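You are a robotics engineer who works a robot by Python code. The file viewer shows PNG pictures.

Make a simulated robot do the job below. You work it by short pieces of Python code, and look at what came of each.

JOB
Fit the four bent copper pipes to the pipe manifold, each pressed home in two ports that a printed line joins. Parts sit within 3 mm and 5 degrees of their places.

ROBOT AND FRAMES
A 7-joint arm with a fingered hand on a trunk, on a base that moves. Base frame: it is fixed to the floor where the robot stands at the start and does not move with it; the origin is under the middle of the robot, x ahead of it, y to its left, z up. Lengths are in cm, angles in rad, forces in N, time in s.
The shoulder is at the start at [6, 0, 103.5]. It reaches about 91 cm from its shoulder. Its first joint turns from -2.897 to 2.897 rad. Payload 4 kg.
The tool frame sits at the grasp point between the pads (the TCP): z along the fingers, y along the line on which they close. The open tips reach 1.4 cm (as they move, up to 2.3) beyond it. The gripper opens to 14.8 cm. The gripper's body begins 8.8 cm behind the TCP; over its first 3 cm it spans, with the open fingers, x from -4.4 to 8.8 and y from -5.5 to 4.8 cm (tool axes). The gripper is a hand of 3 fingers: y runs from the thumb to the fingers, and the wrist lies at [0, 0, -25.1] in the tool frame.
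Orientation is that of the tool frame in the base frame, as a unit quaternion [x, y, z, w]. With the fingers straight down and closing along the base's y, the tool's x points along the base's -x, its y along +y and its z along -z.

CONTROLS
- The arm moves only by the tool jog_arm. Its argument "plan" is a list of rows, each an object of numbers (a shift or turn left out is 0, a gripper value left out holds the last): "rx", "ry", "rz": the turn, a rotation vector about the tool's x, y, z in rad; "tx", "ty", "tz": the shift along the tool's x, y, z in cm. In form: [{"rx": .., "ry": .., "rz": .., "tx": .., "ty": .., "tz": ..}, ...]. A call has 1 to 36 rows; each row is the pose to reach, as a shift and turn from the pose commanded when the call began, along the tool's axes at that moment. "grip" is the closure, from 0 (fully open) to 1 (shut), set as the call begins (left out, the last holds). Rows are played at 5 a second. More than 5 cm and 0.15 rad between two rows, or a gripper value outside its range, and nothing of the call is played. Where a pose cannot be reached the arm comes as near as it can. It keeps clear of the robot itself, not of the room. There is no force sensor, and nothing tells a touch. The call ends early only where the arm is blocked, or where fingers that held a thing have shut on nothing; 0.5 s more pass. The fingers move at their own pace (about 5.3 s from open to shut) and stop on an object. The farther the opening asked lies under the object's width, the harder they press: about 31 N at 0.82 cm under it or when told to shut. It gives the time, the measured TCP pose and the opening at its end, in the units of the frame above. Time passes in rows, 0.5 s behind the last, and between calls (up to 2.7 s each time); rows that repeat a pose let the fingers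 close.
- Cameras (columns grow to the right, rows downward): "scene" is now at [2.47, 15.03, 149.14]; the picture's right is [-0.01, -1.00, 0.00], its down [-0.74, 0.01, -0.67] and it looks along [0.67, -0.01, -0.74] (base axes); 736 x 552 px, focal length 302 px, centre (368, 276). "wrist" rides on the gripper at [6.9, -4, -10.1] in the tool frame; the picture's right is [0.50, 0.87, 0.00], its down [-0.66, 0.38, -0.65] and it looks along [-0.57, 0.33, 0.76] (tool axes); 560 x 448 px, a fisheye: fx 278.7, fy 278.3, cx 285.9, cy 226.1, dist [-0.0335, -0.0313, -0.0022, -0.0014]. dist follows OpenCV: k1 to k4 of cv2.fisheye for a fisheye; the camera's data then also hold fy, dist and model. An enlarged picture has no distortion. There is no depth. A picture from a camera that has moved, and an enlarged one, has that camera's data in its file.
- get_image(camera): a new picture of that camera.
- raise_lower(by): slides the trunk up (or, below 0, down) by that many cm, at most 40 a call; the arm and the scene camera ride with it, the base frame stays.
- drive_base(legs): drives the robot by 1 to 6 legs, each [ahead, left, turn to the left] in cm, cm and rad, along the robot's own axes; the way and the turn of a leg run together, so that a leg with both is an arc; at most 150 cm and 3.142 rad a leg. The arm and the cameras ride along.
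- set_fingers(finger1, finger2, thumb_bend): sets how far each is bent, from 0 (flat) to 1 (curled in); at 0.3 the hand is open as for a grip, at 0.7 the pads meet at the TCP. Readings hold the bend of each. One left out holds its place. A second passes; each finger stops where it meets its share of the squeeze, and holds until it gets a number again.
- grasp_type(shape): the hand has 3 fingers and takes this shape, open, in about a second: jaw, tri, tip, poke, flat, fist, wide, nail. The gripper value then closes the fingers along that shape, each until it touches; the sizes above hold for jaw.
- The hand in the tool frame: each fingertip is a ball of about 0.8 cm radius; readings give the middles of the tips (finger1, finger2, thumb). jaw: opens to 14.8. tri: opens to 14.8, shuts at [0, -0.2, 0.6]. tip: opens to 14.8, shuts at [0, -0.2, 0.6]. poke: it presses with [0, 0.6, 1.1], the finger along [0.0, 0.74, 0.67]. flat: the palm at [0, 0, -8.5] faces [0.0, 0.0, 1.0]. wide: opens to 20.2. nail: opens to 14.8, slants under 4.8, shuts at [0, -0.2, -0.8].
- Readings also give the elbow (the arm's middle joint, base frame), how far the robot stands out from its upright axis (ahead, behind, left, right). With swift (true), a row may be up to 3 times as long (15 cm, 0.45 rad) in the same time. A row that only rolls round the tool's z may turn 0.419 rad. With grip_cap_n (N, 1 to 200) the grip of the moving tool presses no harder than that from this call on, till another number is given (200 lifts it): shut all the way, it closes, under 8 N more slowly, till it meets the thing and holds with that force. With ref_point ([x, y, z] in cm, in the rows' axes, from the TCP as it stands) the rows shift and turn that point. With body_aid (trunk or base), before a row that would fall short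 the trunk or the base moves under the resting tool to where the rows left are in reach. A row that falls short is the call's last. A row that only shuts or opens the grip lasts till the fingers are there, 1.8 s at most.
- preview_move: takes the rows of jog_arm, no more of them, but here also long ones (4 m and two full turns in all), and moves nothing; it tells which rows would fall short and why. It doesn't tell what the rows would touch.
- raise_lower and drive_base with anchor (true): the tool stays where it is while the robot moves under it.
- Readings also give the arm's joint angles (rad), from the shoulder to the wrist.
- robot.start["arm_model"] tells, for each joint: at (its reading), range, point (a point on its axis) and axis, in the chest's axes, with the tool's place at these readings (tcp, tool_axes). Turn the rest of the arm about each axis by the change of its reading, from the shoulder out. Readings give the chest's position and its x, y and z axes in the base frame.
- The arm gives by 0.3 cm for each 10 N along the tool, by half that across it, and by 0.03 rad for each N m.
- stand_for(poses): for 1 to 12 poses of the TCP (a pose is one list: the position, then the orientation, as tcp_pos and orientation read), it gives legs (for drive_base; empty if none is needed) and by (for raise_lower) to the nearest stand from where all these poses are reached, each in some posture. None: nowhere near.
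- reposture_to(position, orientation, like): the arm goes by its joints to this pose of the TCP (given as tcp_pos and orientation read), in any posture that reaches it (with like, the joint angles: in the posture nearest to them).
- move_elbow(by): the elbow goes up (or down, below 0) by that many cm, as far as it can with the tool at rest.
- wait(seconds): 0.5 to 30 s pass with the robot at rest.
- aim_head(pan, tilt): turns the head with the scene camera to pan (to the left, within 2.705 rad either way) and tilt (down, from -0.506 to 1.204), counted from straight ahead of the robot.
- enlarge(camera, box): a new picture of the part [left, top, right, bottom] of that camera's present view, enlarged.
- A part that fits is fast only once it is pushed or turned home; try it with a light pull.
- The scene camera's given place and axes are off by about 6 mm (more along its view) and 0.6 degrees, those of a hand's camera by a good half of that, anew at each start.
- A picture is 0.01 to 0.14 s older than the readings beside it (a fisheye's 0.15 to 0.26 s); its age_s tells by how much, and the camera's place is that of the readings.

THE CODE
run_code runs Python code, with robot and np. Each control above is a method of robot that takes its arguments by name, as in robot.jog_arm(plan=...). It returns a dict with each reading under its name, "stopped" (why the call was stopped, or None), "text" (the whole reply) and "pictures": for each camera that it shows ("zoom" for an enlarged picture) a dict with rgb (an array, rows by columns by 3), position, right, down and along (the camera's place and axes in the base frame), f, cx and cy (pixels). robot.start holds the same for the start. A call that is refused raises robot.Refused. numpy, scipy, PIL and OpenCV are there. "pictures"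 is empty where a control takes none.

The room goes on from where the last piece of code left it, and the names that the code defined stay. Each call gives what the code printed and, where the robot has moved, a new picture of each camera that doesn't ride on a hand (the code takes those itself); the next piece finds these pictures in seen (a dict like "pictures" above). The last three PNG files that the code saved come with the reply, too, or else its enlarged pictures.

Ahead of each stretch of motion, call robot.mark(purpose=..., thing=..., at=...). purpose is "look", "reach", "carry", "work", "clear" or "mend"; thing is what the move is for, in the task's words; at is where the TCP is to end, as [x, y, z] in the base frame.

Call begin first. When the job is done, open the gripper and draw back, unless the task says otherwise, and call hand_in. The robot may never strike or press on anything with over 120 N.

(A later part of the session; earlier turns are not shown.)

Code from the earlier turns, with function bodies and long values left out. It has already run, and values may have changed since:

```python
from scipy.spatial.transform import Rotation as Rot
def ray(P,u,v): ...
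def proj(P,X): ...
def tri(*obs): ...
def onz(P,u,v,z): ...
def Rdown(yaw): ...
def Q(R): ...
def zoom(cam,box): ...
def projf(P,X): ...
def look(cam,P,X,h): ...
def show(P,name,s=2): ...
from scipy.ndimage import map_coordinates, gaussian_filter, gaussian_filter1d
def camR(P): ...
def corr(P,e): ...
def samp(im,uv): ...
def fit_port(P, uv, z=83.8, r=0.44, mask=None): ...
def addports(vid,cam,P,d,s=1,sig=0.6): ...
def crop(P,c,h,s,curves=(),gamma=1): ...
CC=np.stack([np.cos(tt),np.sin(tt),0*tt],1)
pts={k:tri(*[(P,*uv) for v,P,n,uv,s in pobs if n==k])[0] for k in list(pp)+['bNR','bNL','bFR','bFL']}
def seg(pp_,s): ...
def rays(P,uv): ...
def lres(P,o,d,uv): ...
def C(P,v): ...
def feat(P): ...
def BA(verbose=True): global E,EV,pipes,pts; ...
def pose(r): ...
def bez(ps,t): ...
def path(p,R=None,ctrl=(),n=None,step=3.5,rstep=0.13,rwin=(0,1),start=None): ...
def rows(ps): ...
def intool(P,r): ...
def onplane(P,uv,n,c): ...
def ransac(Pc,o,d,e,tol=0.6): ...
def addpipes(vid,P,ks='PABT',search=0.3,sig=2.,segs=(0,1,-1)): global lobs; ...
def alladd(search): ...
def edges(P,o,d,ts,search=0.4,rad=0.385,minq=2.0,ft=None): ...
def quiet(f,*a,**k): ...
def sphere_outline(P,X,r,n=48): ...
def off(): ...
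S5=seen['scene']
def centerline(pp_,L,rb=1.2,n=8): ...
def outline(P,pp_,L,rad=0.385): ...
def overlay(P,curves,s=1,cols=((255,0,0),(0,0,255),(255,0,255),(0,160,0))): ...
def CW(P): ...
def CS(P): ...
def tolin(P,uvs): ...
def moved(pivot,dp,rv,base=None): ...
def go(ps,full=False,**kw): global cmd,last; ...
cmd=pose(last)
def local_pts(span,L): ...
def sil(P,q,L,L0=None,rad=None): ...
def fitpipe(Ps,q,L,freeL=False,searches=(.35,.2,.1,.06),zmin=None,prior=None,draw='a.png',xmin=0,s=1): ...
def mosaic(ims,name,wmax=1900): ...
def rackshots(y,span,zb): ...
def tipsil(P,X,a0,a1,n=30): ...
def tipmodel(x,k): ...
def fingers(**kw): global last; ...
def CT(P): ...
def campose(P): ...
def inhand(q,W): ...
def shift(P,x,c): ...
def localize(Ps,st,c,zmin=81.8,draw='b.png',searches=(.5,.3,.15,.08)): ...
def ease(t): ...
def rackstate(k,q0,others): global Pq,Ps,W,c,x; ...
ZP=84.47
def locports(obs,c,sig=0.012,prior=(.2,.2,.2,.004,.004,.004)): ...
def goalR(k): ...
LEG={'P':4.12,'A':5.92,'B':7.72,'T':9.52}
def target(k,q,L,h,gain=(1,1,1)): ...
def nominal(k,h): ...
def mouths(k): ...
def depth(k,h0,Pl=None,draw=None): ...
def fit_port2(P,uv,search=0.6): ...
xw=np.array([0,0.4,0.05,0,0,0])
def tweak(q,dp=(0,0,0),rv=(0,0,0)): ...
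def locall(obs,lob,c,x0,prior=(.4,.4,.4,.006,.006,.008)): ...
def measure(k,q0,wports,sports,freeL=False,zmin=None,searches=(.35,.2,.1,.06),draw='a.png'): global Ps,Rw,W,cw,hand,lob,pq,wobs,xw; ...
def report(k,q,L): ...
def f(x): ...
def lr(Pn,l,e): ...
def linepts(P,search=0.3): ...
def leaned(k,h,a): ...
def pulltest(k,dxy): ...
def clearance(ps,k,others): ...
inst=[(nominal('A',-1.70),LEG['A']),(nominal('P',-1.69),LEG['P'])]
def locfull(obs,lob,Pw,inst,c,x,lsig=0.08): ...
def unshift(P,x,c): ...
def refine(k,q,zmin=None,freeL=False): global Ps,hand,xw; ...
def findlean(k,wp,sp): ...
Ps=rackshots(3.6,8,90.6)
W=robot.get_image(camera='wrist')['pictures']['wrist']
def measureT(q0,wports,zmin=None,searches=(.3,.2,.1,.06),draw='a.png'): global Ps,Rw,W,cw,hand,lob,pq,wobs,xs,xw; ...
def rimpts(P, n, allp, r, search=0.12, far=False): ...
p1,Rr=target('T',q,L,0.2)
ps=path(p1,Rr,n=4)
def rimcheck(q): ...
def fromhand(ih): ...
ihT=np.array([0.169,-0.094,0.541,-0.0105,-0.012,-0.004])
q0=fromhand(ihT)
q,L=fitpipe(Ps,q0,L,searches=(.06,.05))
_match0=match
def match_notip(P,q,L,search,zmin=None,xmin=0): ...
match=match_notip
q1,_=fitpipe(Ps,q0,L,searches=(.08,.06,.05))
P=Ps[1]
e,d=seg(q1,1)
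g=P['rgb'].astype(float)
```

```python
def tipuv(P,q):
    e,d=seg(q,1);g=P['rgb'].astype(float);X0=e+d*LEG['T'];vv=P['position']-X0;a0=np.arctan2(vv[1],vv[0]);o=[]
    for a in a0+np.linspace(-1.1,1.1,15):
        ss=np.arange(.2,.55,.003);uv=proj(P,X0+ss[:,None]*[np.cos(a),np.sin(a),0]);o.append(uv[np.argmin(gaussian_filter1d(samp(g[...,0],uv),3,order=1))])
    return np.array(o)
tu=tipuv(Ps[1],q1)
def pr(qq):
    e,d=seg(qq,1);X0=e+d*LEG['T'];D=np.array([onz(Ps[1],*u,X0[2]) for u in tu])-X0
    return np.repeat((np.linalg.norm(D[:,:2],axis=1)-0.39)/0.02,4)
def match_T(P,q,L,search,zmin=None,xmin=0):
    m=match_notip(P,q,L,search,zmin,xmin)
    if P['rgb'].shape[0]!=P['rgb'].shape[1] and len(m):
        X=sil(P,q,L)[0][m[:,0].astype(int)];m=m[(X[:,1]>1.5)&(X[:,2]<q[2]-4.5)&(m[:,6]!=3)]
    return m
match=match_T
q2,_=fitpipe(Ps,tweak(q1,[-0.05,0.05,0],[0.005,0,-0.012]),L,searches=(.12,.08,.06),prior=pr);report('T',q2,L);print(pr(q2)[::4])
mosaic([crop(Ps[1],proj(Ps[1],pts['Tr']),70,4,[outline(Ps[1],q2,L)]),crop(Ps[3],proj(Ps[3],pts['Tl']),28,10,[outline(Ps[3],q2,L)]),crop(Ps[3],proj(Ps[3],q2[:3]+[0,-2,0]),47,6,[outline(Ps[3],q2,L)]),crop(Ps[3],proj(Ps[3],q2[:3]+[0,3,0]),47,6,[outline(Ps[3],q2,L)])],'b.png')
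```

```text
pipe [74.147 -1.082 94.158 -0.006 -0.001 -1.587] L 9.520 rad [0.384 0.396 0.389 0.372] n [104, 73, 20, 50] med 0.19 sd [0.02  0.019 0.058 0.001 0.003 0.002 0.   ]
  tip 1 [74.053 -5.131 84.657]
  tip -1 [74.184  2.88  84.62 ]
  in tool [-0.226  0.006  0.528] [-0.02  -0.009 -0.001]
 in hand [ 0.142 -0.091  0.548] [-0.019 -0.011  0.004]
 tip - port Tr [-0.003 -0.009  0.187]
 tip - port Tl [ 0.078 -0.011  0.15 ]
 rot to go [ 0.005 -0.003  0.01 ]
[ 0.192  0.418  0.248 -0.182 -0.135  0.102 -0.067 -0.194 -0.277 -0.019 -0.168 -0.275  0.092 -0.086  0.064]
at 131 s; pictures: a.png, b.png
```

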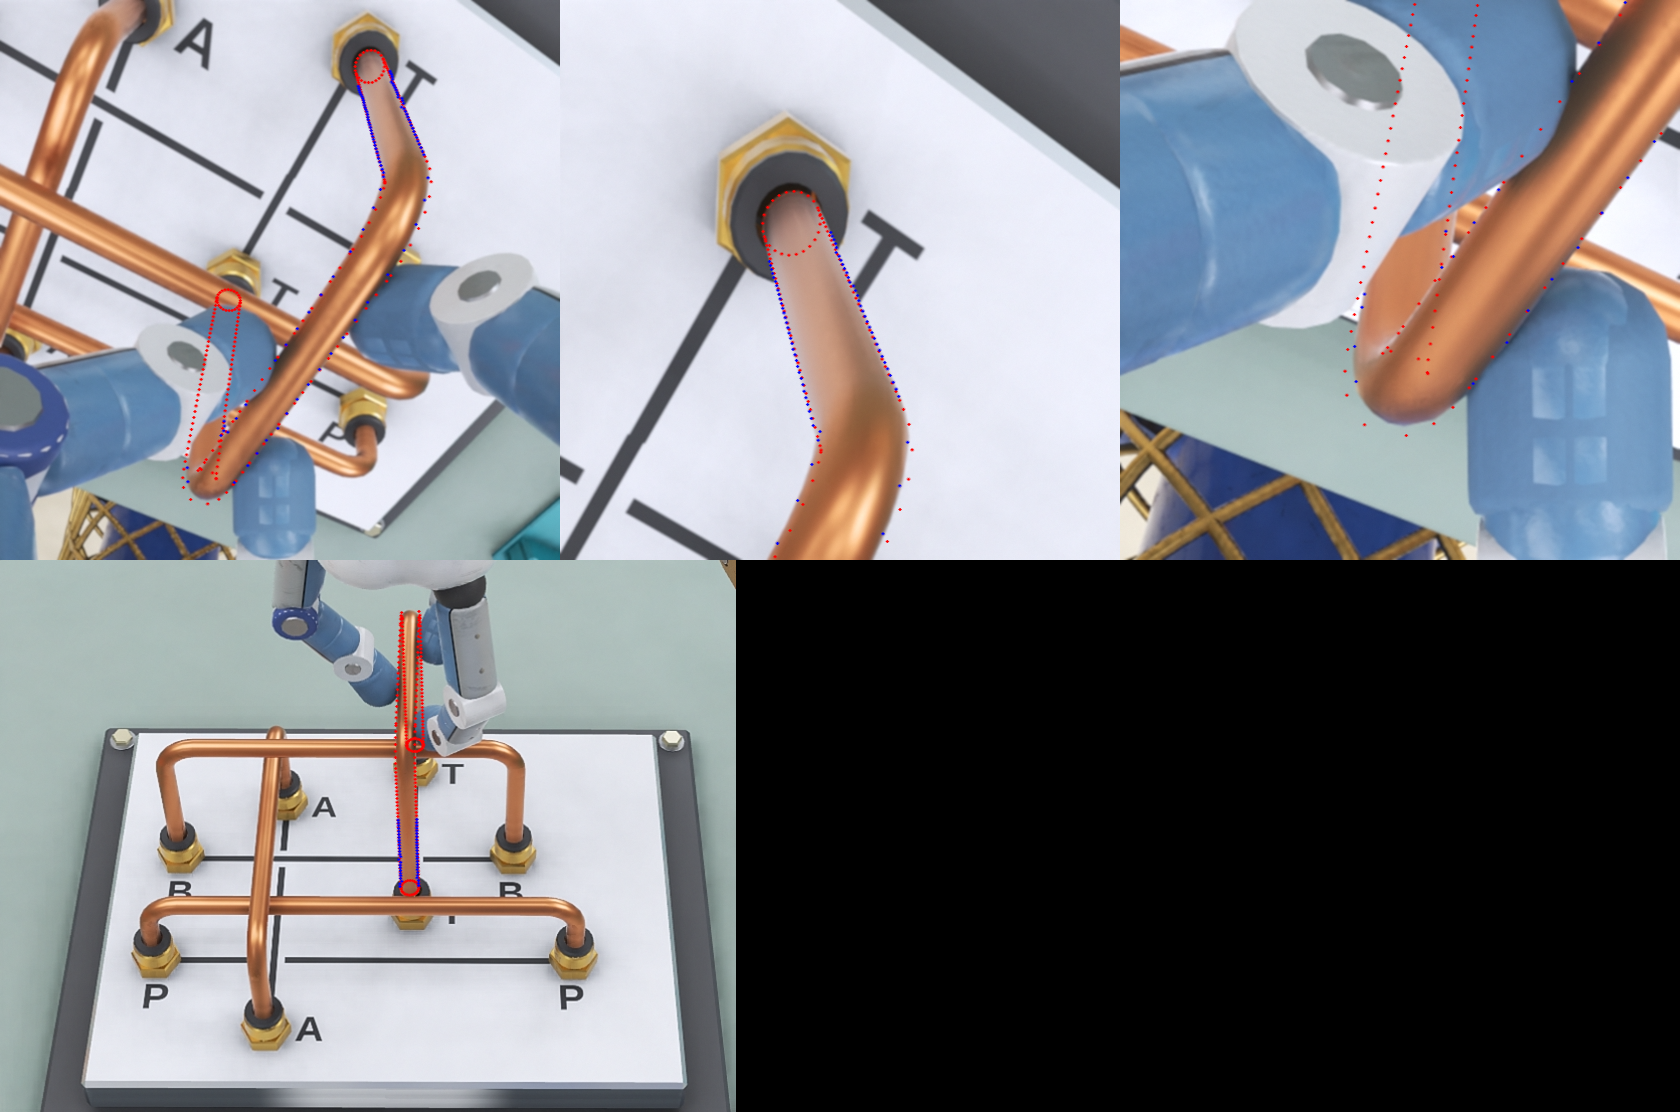

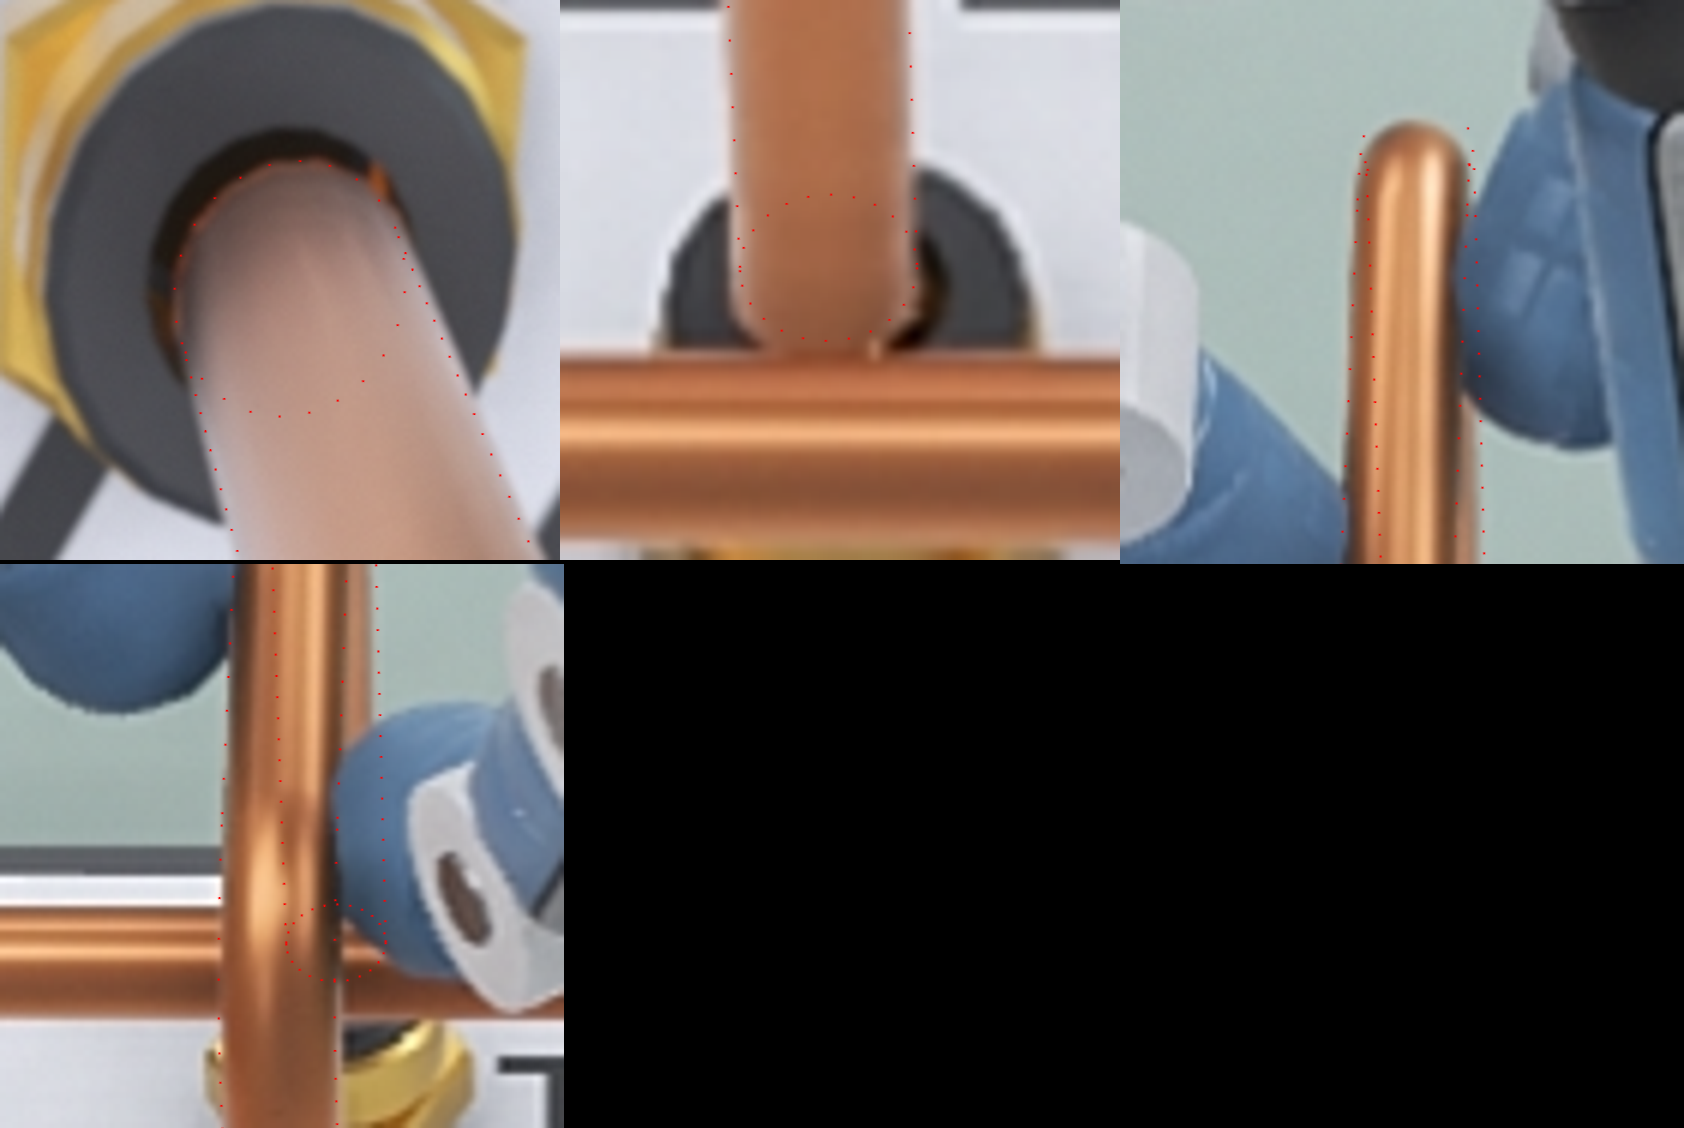

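```python
ihT=np.array([0.145,-0.088,0.555,-0.017,-0.010,0.002])
p1=cmd[0]+[-0.06,0.02,-0.05];Rr=Rot.from_rotvec([0,0,0.008]).as_matrix()@cmd[1]
ps=path(p1,Rr,n=2);go(ps+ps[-1:])
def measT(h,tip=True):
    global match,tu
    match=match_notip
    qa,L=quiet(measureT,nominal('T',h),['Tr','Ar','Bf','Pn'],searches=(.15,.1,.06),zmin=ZP+.05,draw=None)
    print('located',hand[0],'cmd',cmd[0]);print('all edges');report('T',qa,L)
    q0=fromhand(ihT);print('from hand');report('T',q0,L)
    if tip:
        tu=tipuv(Ps[1],q0);match=match_T
        qa,_=quiet(fitpipe,Ps,q0,L,searches=(.12,.08,.06),prior=pr,draw=None);print('with tip');report('T',qa,L)
    match=match_notip
    mosaic([crop(Ps[1],proj(Ps[1],pts['Tr']),70,4,[outline(Ps[1],qa,L)]),crop(Ps[3],proj(Ps[3],pts['Tl']),28,10,[outline(Ps[3],qa,L)]),overlay(Ps[0],[outline(Ps[0],qa,L)])],'b.png')
    return qa
q=measT(0.12)
```

```text
t 131.5 tcp [74.08 -1.13 94.67] err [-0.001 -0.027  0.084] rot err [-0.001  0.001  0.001] gap 1.47 [[2.2, 1.0, 0.47], [-2.2, 1.06, 0.46], [-0.01, -1.11, 0.53]] [0.62, 0.62, 0.68]
located [74.05  -0.928 94.653] cmd [74.081 -1.103 94.586]
all edges
 in hand [0.093 0.032 0.878] [-0.018 -0.014 -0.01 ]
 tip - port Tr [-0.079  0.097 -0.22 ]
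 tip - port Tl [-0.121  0.097 -0.208]
 rot to go [-0.001 -0.005 -0.005]
from hand
 in hand [ 0.145 -0.088  0.555] [-0.017 -0.01   0.002]
 tip - port Tr [-0.002  0.01   0.121]
 tip - port Tl [0.052 0.009 0.101]
 rot to go [ 0.003 -0.004  0.007]
with tip
 in hand [0.065 0.069 0.997] [-0.01  -0.007 -0.012]
 tip - port Tr [-0.035  0.058 -0.312]
 tip - port Tl [-0.09   0.058 -0.356]
 rot to go [ 0.006  0.003 -0.007]
at 132 s; pictures: scene, b.png
```

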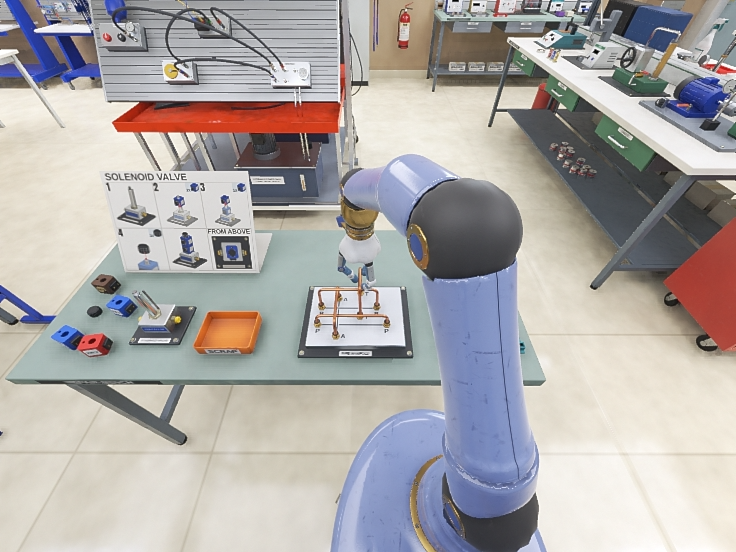

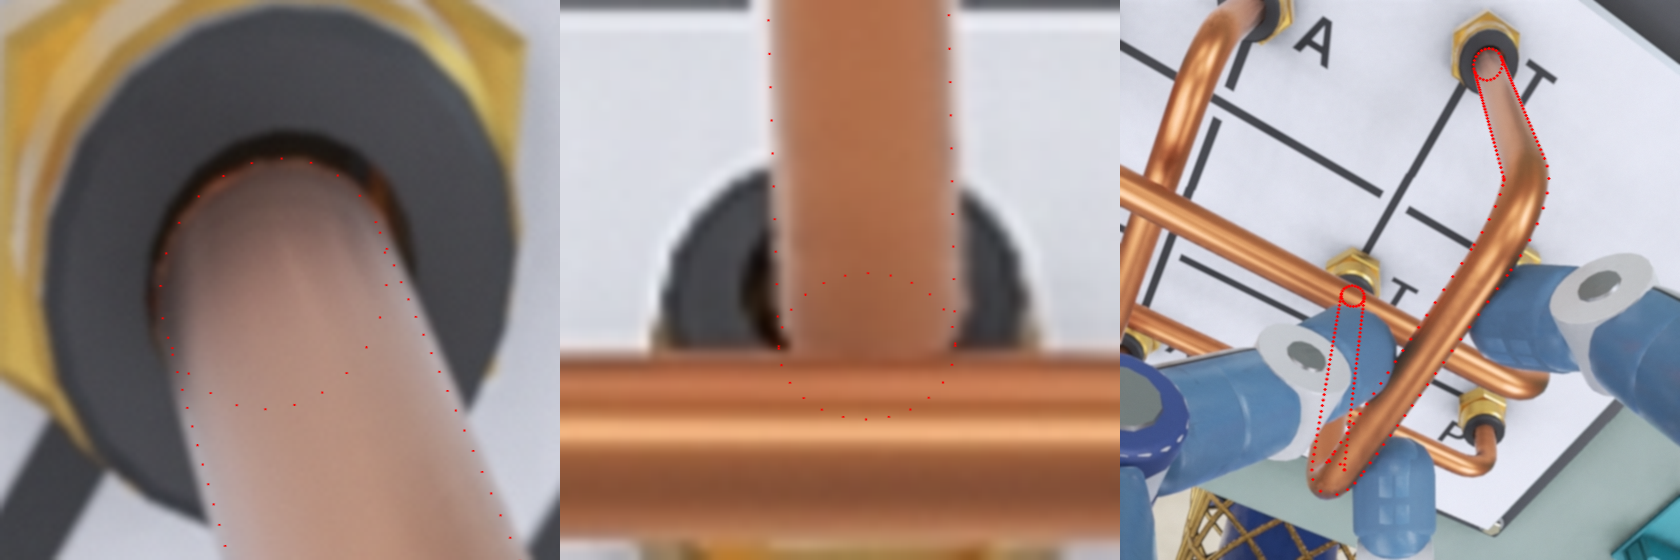

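```python
q=measT(0.12)
print(W.get('age_s'))
ims=[]
for i in range(3):
    H=CS(look('scene',S5,[76,2,88.5],61));print(H['position'],H.get('age_s'));ims.append(crop(H,proj(H,pts['Tl']+[0,0,1]),40,6))
Z=look('scene',S5,[74,0,90],50)
mosaic(ims+[Z['rgb']],'c.png')
```

```text
located [74.052 -0.93  94.653] cmd [74.081 -1.103 94.586]
all edges
 in hand [0.09  0.034 0.889] [-0.018 -0.014 -0.01 ]
 tip - port Tr [-0.083  0.099 -0.231]
 tip - port Tl [-0.123  0.099 -0.219]
 rot to go [-0.001 -0.005 -0.005]
from hand
 in hand [ 0.145 -0.088  0.555] [-0.017 -0.01   0.002]
 tip - port Tr [-0.002  0.01   0.121]
 tip - port Tl [0.052 0.009 0.102]
 rot to go [ 0.002 -0.004  0.007]
with tip
 in hand [0.063 0.073 1.008] [-0.01  -0.007 -0.012]
 tip - port Tr [-0.036  0.06  -0.323]
 tip - port Tl [-0.091  0.059 -0.366]
 rot to go [ 0.005  0.003 -0.007]
0.17
[ 72.287  48.942 149.954] 0.037
[ 72.287  48.942 149.954] 0.037
[ 72.287  48.942 149.954] 0.037
at 132 s; pictures: b.png, c.png
```

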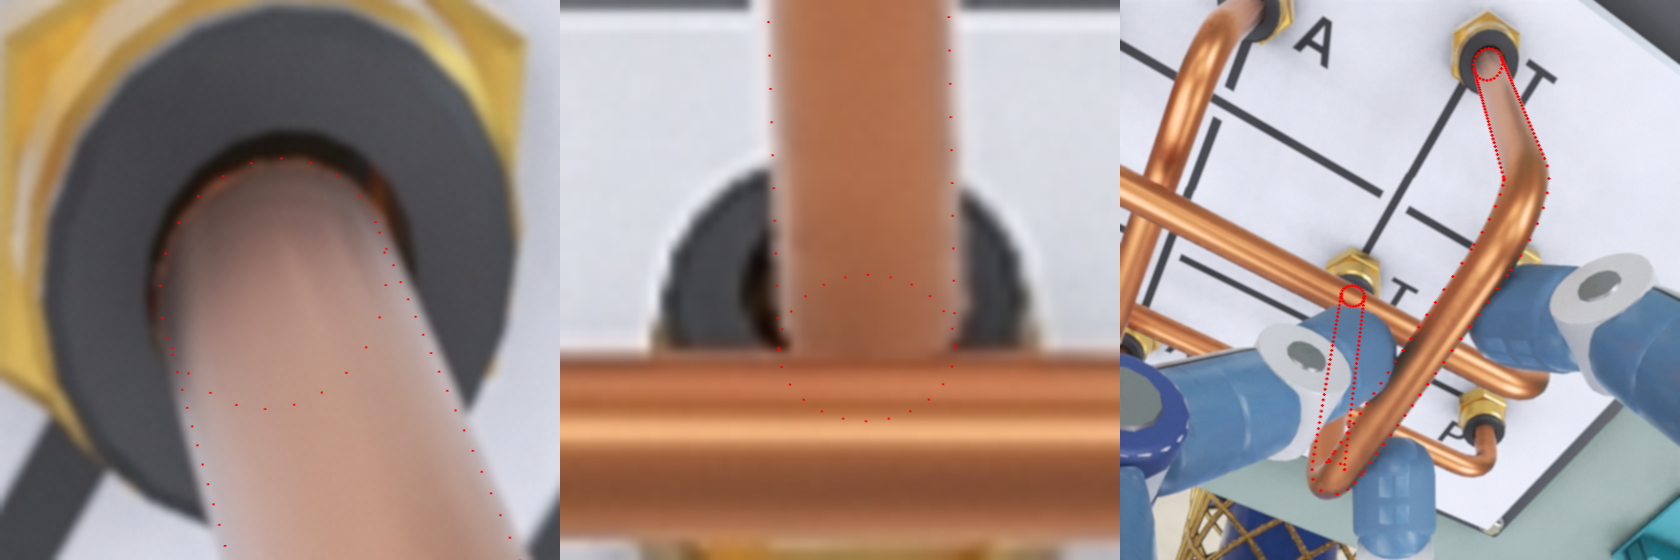

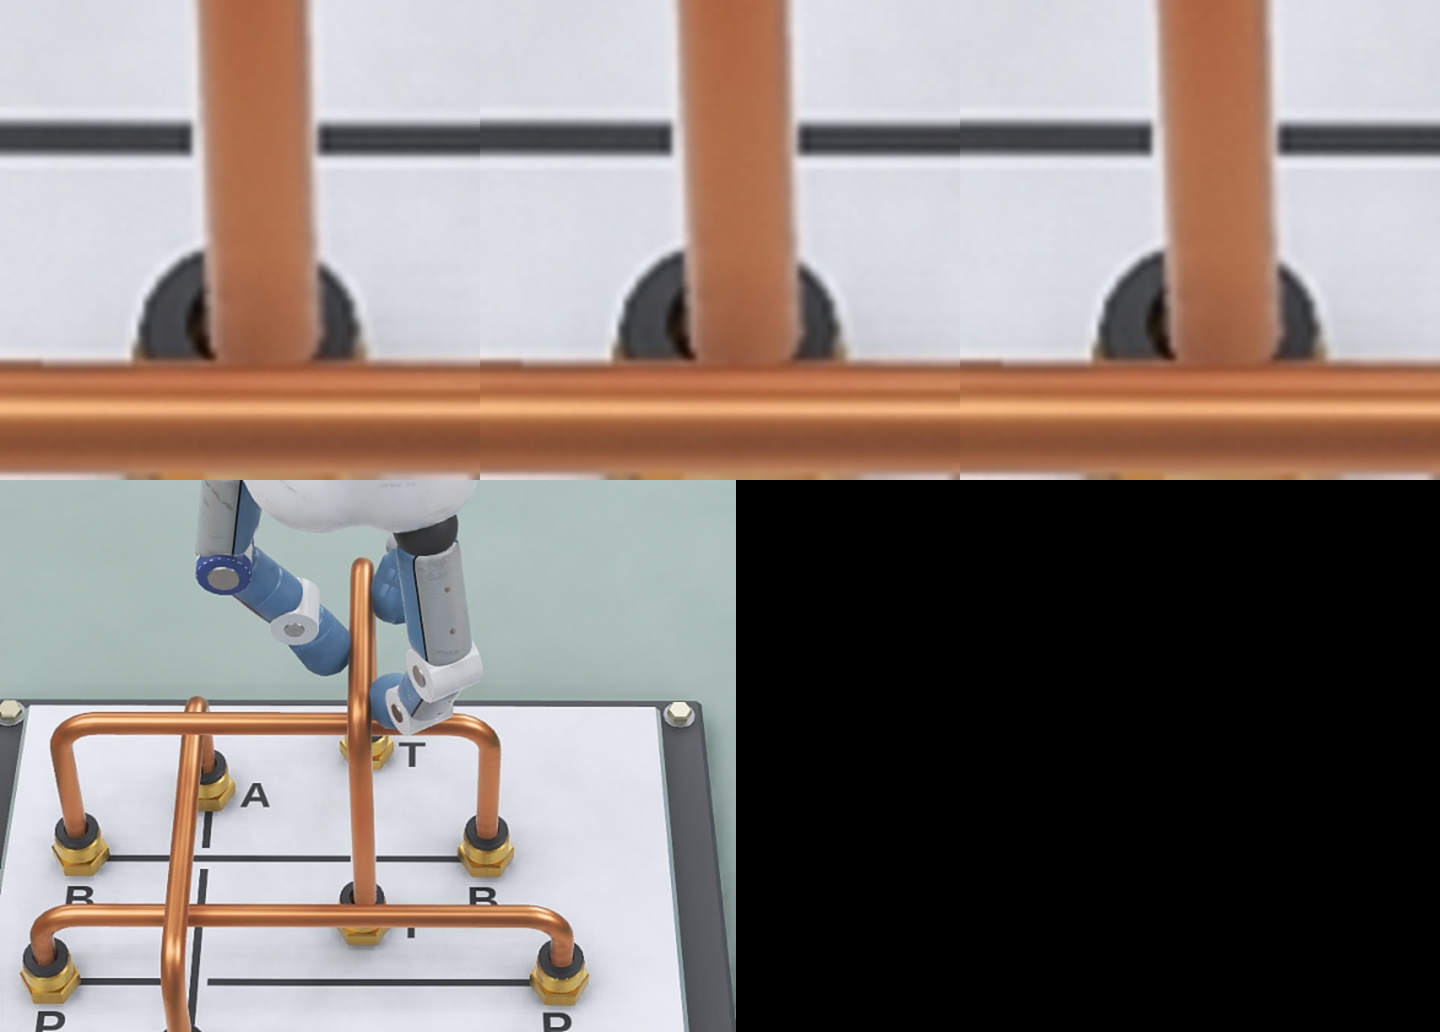

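```python
last=robot.wait(seconds=0.5);print(last['time_s'],last['tcp_pos'],last['orientation'])
q=measT(0.12)
```

```text
132.0 [74.11, -1.02, 94.72] [-0.705, 0.71, -0.012, 0.001]
located [73.981 -0.856 94.683] cmd [74.081 -1.103 94.586]
all edges
 in hand [ 0.129 -0.046  0.666] [-0.017 -0.013 -0.003]
 tip - port Tr [-0.058  0.122  0.029]
 tip - port Tl [-0.101  0.122  0.029]
 rot to go [-0.    -0.003 -0.005]
from hand
 in hand [ 0.145 -0.088  0.555] [-0.017 -0.01   0.002]
 tip - port Tr [-0.041  0.079  0.153]
 tip - port Tl [-0.045  0.079  0.13 ]
 rot to go [ 0.003 -0.004 -0.001]
with tip
 in hand [ 0.129 -0.041  0.678] [-0.014 -0.011 -0.005]
 tip - port Tr [-0.03   0.098  0.026]
 tip - port Tl [-0.093  0.098  0.007]
 rot to go [ 0.002 -0.001 -0.008]
at 132 s; pictures: scene, b.png
```

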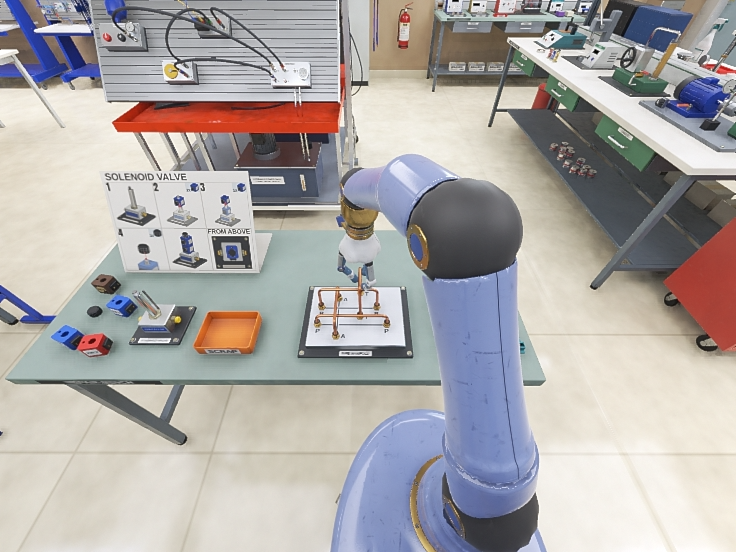

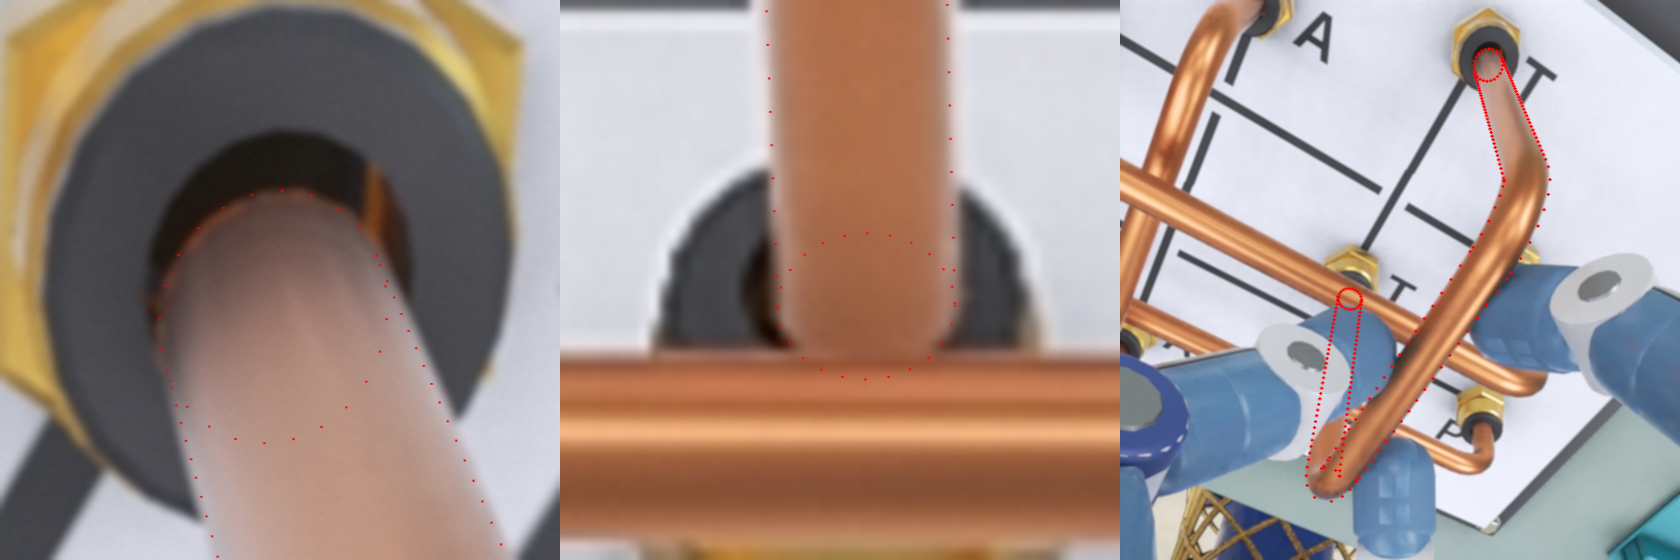

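```python
Tprev=Ps[0]['rgb']
b=cmd[0].copy();Rr=Rot.from_rotvec([0,0,-0.004]).as_matrix()@cmd[1]
ps=[(b+[0.055,-0.085,z_],Rr) for z_ in (0,0,-0.08,-0.2,-0.3,-0.3)]
go(ps)
q=measT(-0.2,tip=False)
mosaic([Tprev,Ps[0]['rgb'],Tprev//2+Ps[0]['rgb']//2],'c.png')
```

```text
t 133.4 tcp [74.02 -1.3  94.28] err [-0.116 -0.112 -0.006] rot err [-0.001  0.    -0.005] gap 1.47 [[2.2, 1.0, 0.47], [-2.2, 1.06, 0.46], [-0.01, -1.11, 0.53]] [0.62, 0.62, 0.68]
located [74.024 -0.987 94.343] cmd [74.136 -1.188 94.286]
all edges
 in hand [ 0.132 -0.044  0.684] [-0.013 -0.012 -0.004]
 tip - port Tr [-0.029 -0.009 -0.33 ]
 tip - port Tl [-0.01  -0.01  -0.327]
 rot to go [-0.    -0.001  0.002]
from hand
 in hand [ 0.145 -0.088  0.555] [-0.017 -0.01   0.002]
 tip - port Tr [-0.045 -0.042 -0.192]
 tip - port Tl [ 0.023 -0.043 -0.207]
 rot to go [ 0.002 -0.005  0.008]
at 133 s; pictures: scene, b.png, c.png
```

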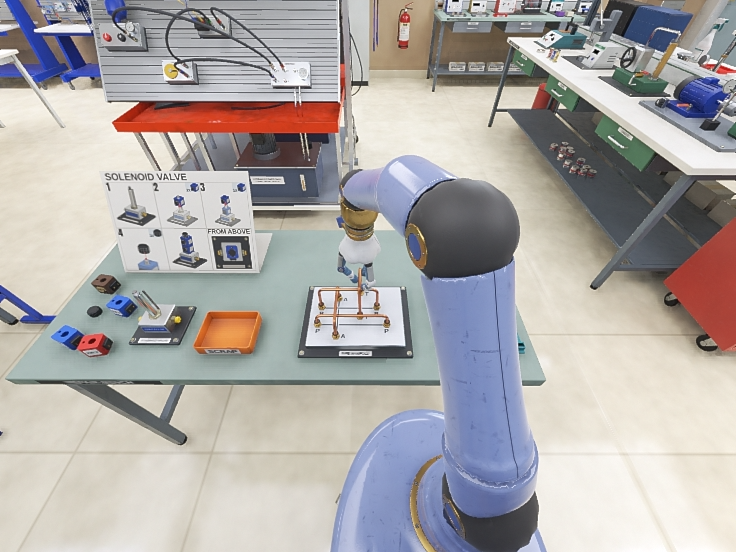

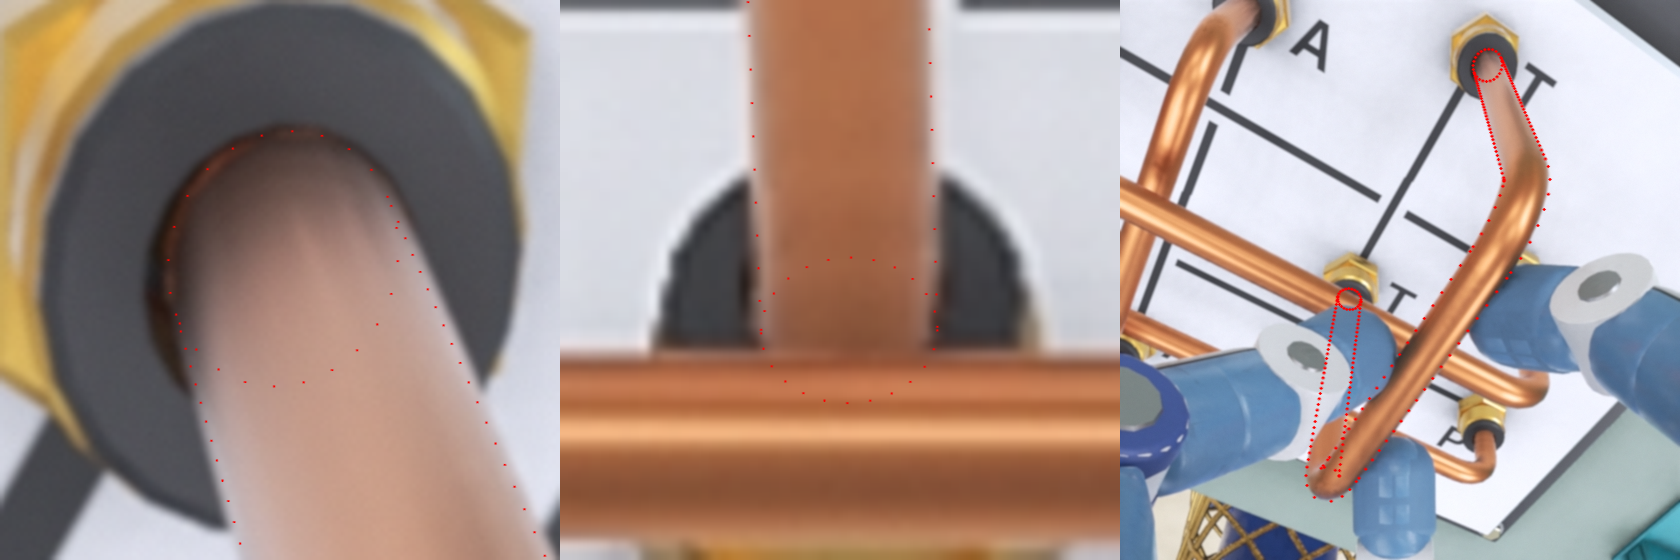

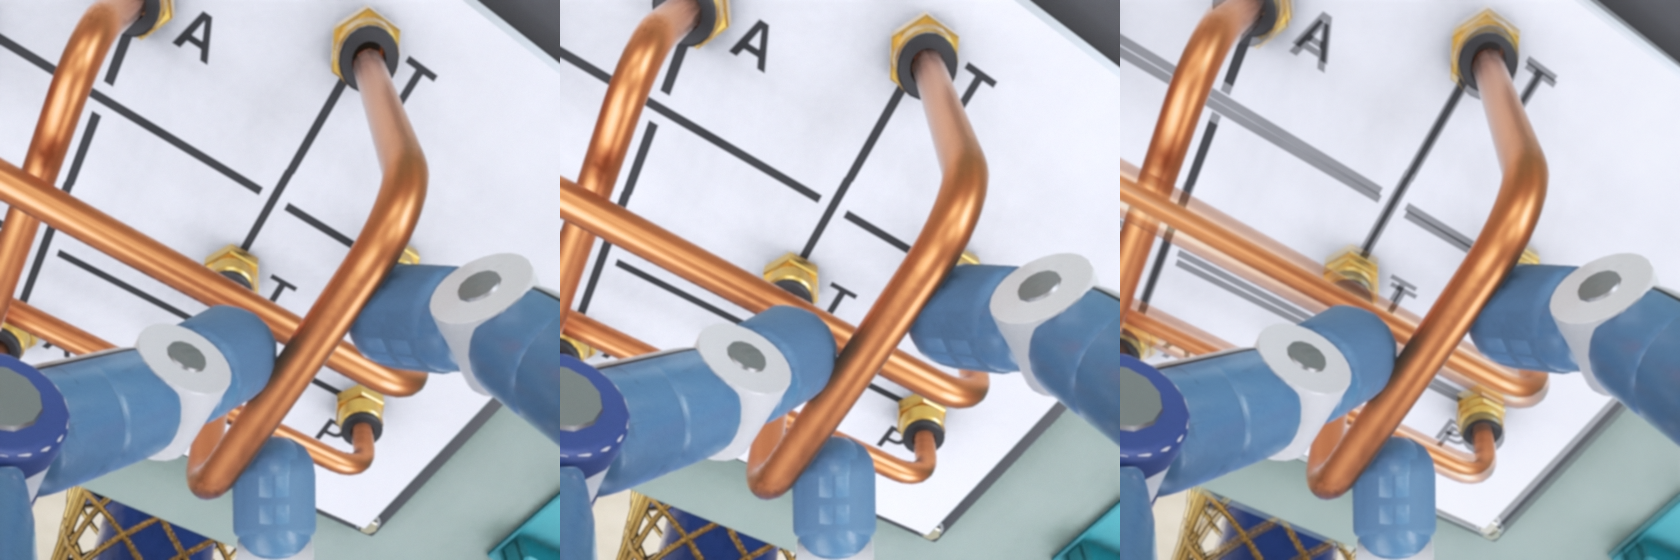

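```python
Tprev=Ps[0]['rgb'];ihT=np.array([0.132,-0.046,0.67,-0.014,-0.012,-0.004])
ps=path(cmd[0]+[0.01,0.01,-1.14],n=5);go(ps+ps[-1:])
q=measT(-1.45,tip=False)
mosaic([Tprev,Ps[0]['rgb'],Tprev//2+Ps[0]['rgb']//2],'c.png');print(q,Rot.from_matrix(cmd[1]@Rdown(-np.pi/2-.006).T).as_rotvec(),Rot.from_matrix(hand[1]@Rdown(-np.pi/2-.006).T).as_rotvec())
```

```text
t 134.7 tcp [74.07 -1.33 93.15] err [-0.076 -0.152  0.004] rot err [-0.001  0.    -0.005] gap 1.47 [[2.2, 1.0, 0.47], [-2.2, 1.06, 0.46], [-0.01, -1.11, 0.53]] [0.62, 0.62, 0.68]
located [74.064 -0.947 93.254] cmd [74.146 -1.178 93.146]
all edges
 in hand [ 0.131 -0.052  0.649] [-0.015 -0.011 -0.004]
 tip - port Tr [ 0.014  0.025 -1.382]
 tip - port Tl [ 0.028  0.025 -1.385]
 rot to go [ 0.001 -0.002  0.002]
from hand
 in hand [ 0.132 -0.046  0.67 ] [-0.014 -0.012 -0.004]
 tip - port Tr [ 0.02   0.035 -1.407]
 tip - port Tl [ 0.035  0.035 -1.401]
 rot to go [-0.001 -0.001  0.002]
[74.123 -1.086 92.607 -0.002  0.001 -1.579  8.012] [-0.015 -0.019 -0.006] [-0.011 -0.013 -0.006]
at 135 s; pictures: scene, b.png, c.png
```

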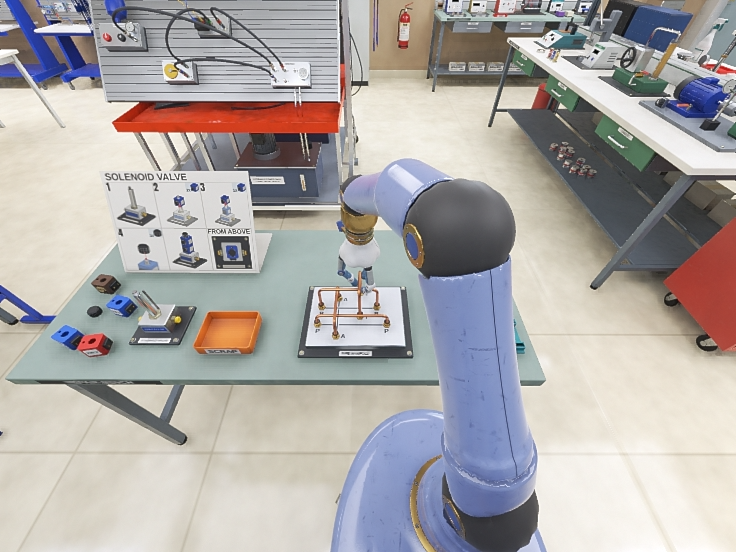

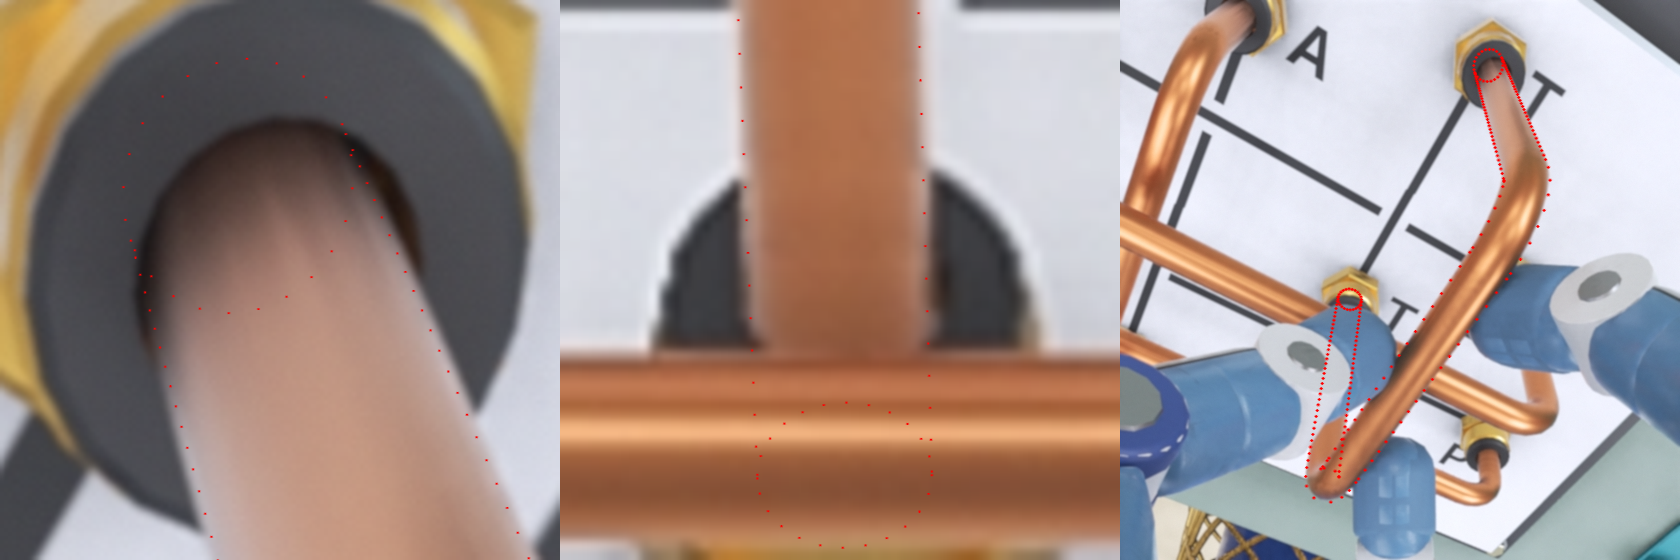

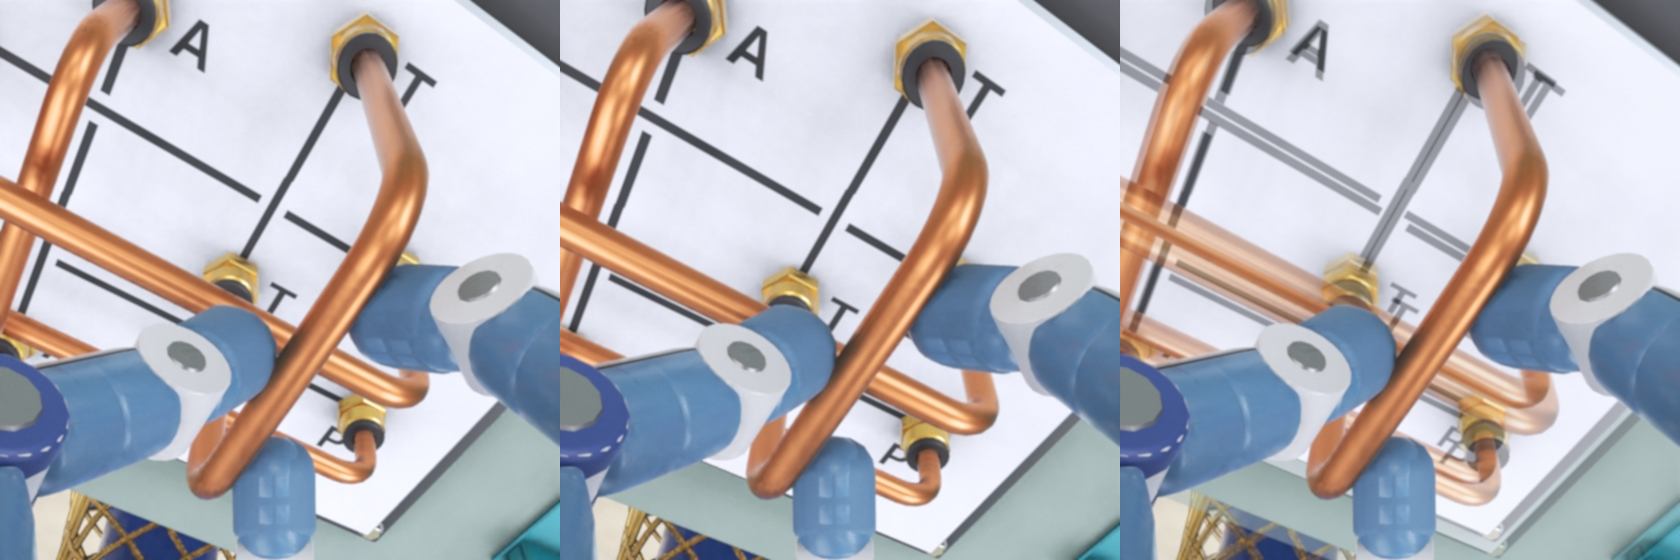

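```python
robot.mark(purpose='work',thing='press the copper pipe home in the T ports',at=[73.9,-1.3,93.1])
fingers(finger1=0.59,finger2=0.59,thumb_bend=0.65)
go(path(np.array([73.94,-1.35,94.26]),Rdown(-np.pi/2-0.006),n=3),grip_cap_n=200)
fingers(finger1=0.70,finger2=0.70,thumb_bend=0.70)
match=match_notip
quiet(measureT,nominal('T',-1.47),['Tr','Ar','Bf','Pn'],zmin=ZP+.1,searches=(.1,),draw=None)
sc_=[(sum(len(match(P,leaned('T',-1.47,a),LEG['T'],0.05,ZP+.1)) for P in Ps),round(a,3)) for a in np.arange(-.07,.071,.007)];print(sc_)
print('located',hand[0],'cmd',cmd[0])
q,L=fitpipe(Ps,leaned('T',-1.47,max(sc_)[1]),LEG['T'],zmin=ZP+.1,searches=(.15,.1,.06));report('T',q,L)
```

```text
t 135.8 None tcp [74.07, -1.34, 93.13] gap 2.47 [[2.57, 1.38, 0.58], [-2.52, 1.47, 0.51], [0.01, -1.73, 0.51]] [0.59, 0.59, 0.64] fingers
t 136.8 tcp [73.88 -1.45 94.39] err [-0.06 -0.1   0.13] rot err [-0.001 -0.001 -0.004] gap 2.44 [[2.52, 1.36, 0.49], [-2.52, 1.47, 0.51], [0.01, -1.73, 0.51]] [0.59, 0.59, 0.64]
t 138.1 None tcp [73.89, -1.45, 94.43] gap 0.0 [[0.7, 0.36, 0.73], [-0.77, 0.41, 0.7], [-0.02, -0.88, 0.76]] [0.7, 0.69, 0.7] fingers
[(95, np.float64(-0.07)), (100, np.float64(-0.063)), (117, np.float64(-0.056)), (159, np.float64(-0.049)), (200, np.float64(-0.042)), (217, np.float64(-0.035)), (223, np.float64(-0.028)), (197, np.float64(-0.021)), (124, np.float64(-0.014)), (113, np.float64(-0.007)), (97, np.float64(0.0)), (70, np.float64(0.007)), (58, np.float64(0.014)), (65, np.float64(0.021)), (42, np.float64(0.028)), (44, np.float64(0.035)), (47, np.float64(0.042)), (37, np.float64(0.049)), (36, np.float64(0.056)), (34, np.float64(0.063)), (33, np.float64(0.07))]
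located [73.906 -1.128 94.352] cmd [73.94 -1.35 94.26]
pipe [74.32  -1.122 92.49  -0.018  0.012 -1.572] L 9.520 rad [0.385 0.396 0.387 0.382] n [86, 71, 5, 87] med 0.4 sd [0.009 0.013 0.045 0.001 0.003 0.001 0.   ]
  tip 1 [74.131 -5.164 82.987]
  tip -1 [74.144  2.848 82.957]
  in tool [-0.336 -0.424  1.94 ] [-0.021  0.002 -0.01 ]
 in hand [-0.006 -0.418  1.861] [-0.017  0.005 -0.006]
 tip - port Tr [ 0.075 -0.042 -1.483]
 tip - port Tl [ 0.038 -0.042 -1.513]
 rot to go [ 0.004 -0.019 -0.005]
at 138 s; pictures: scene, a.png
```

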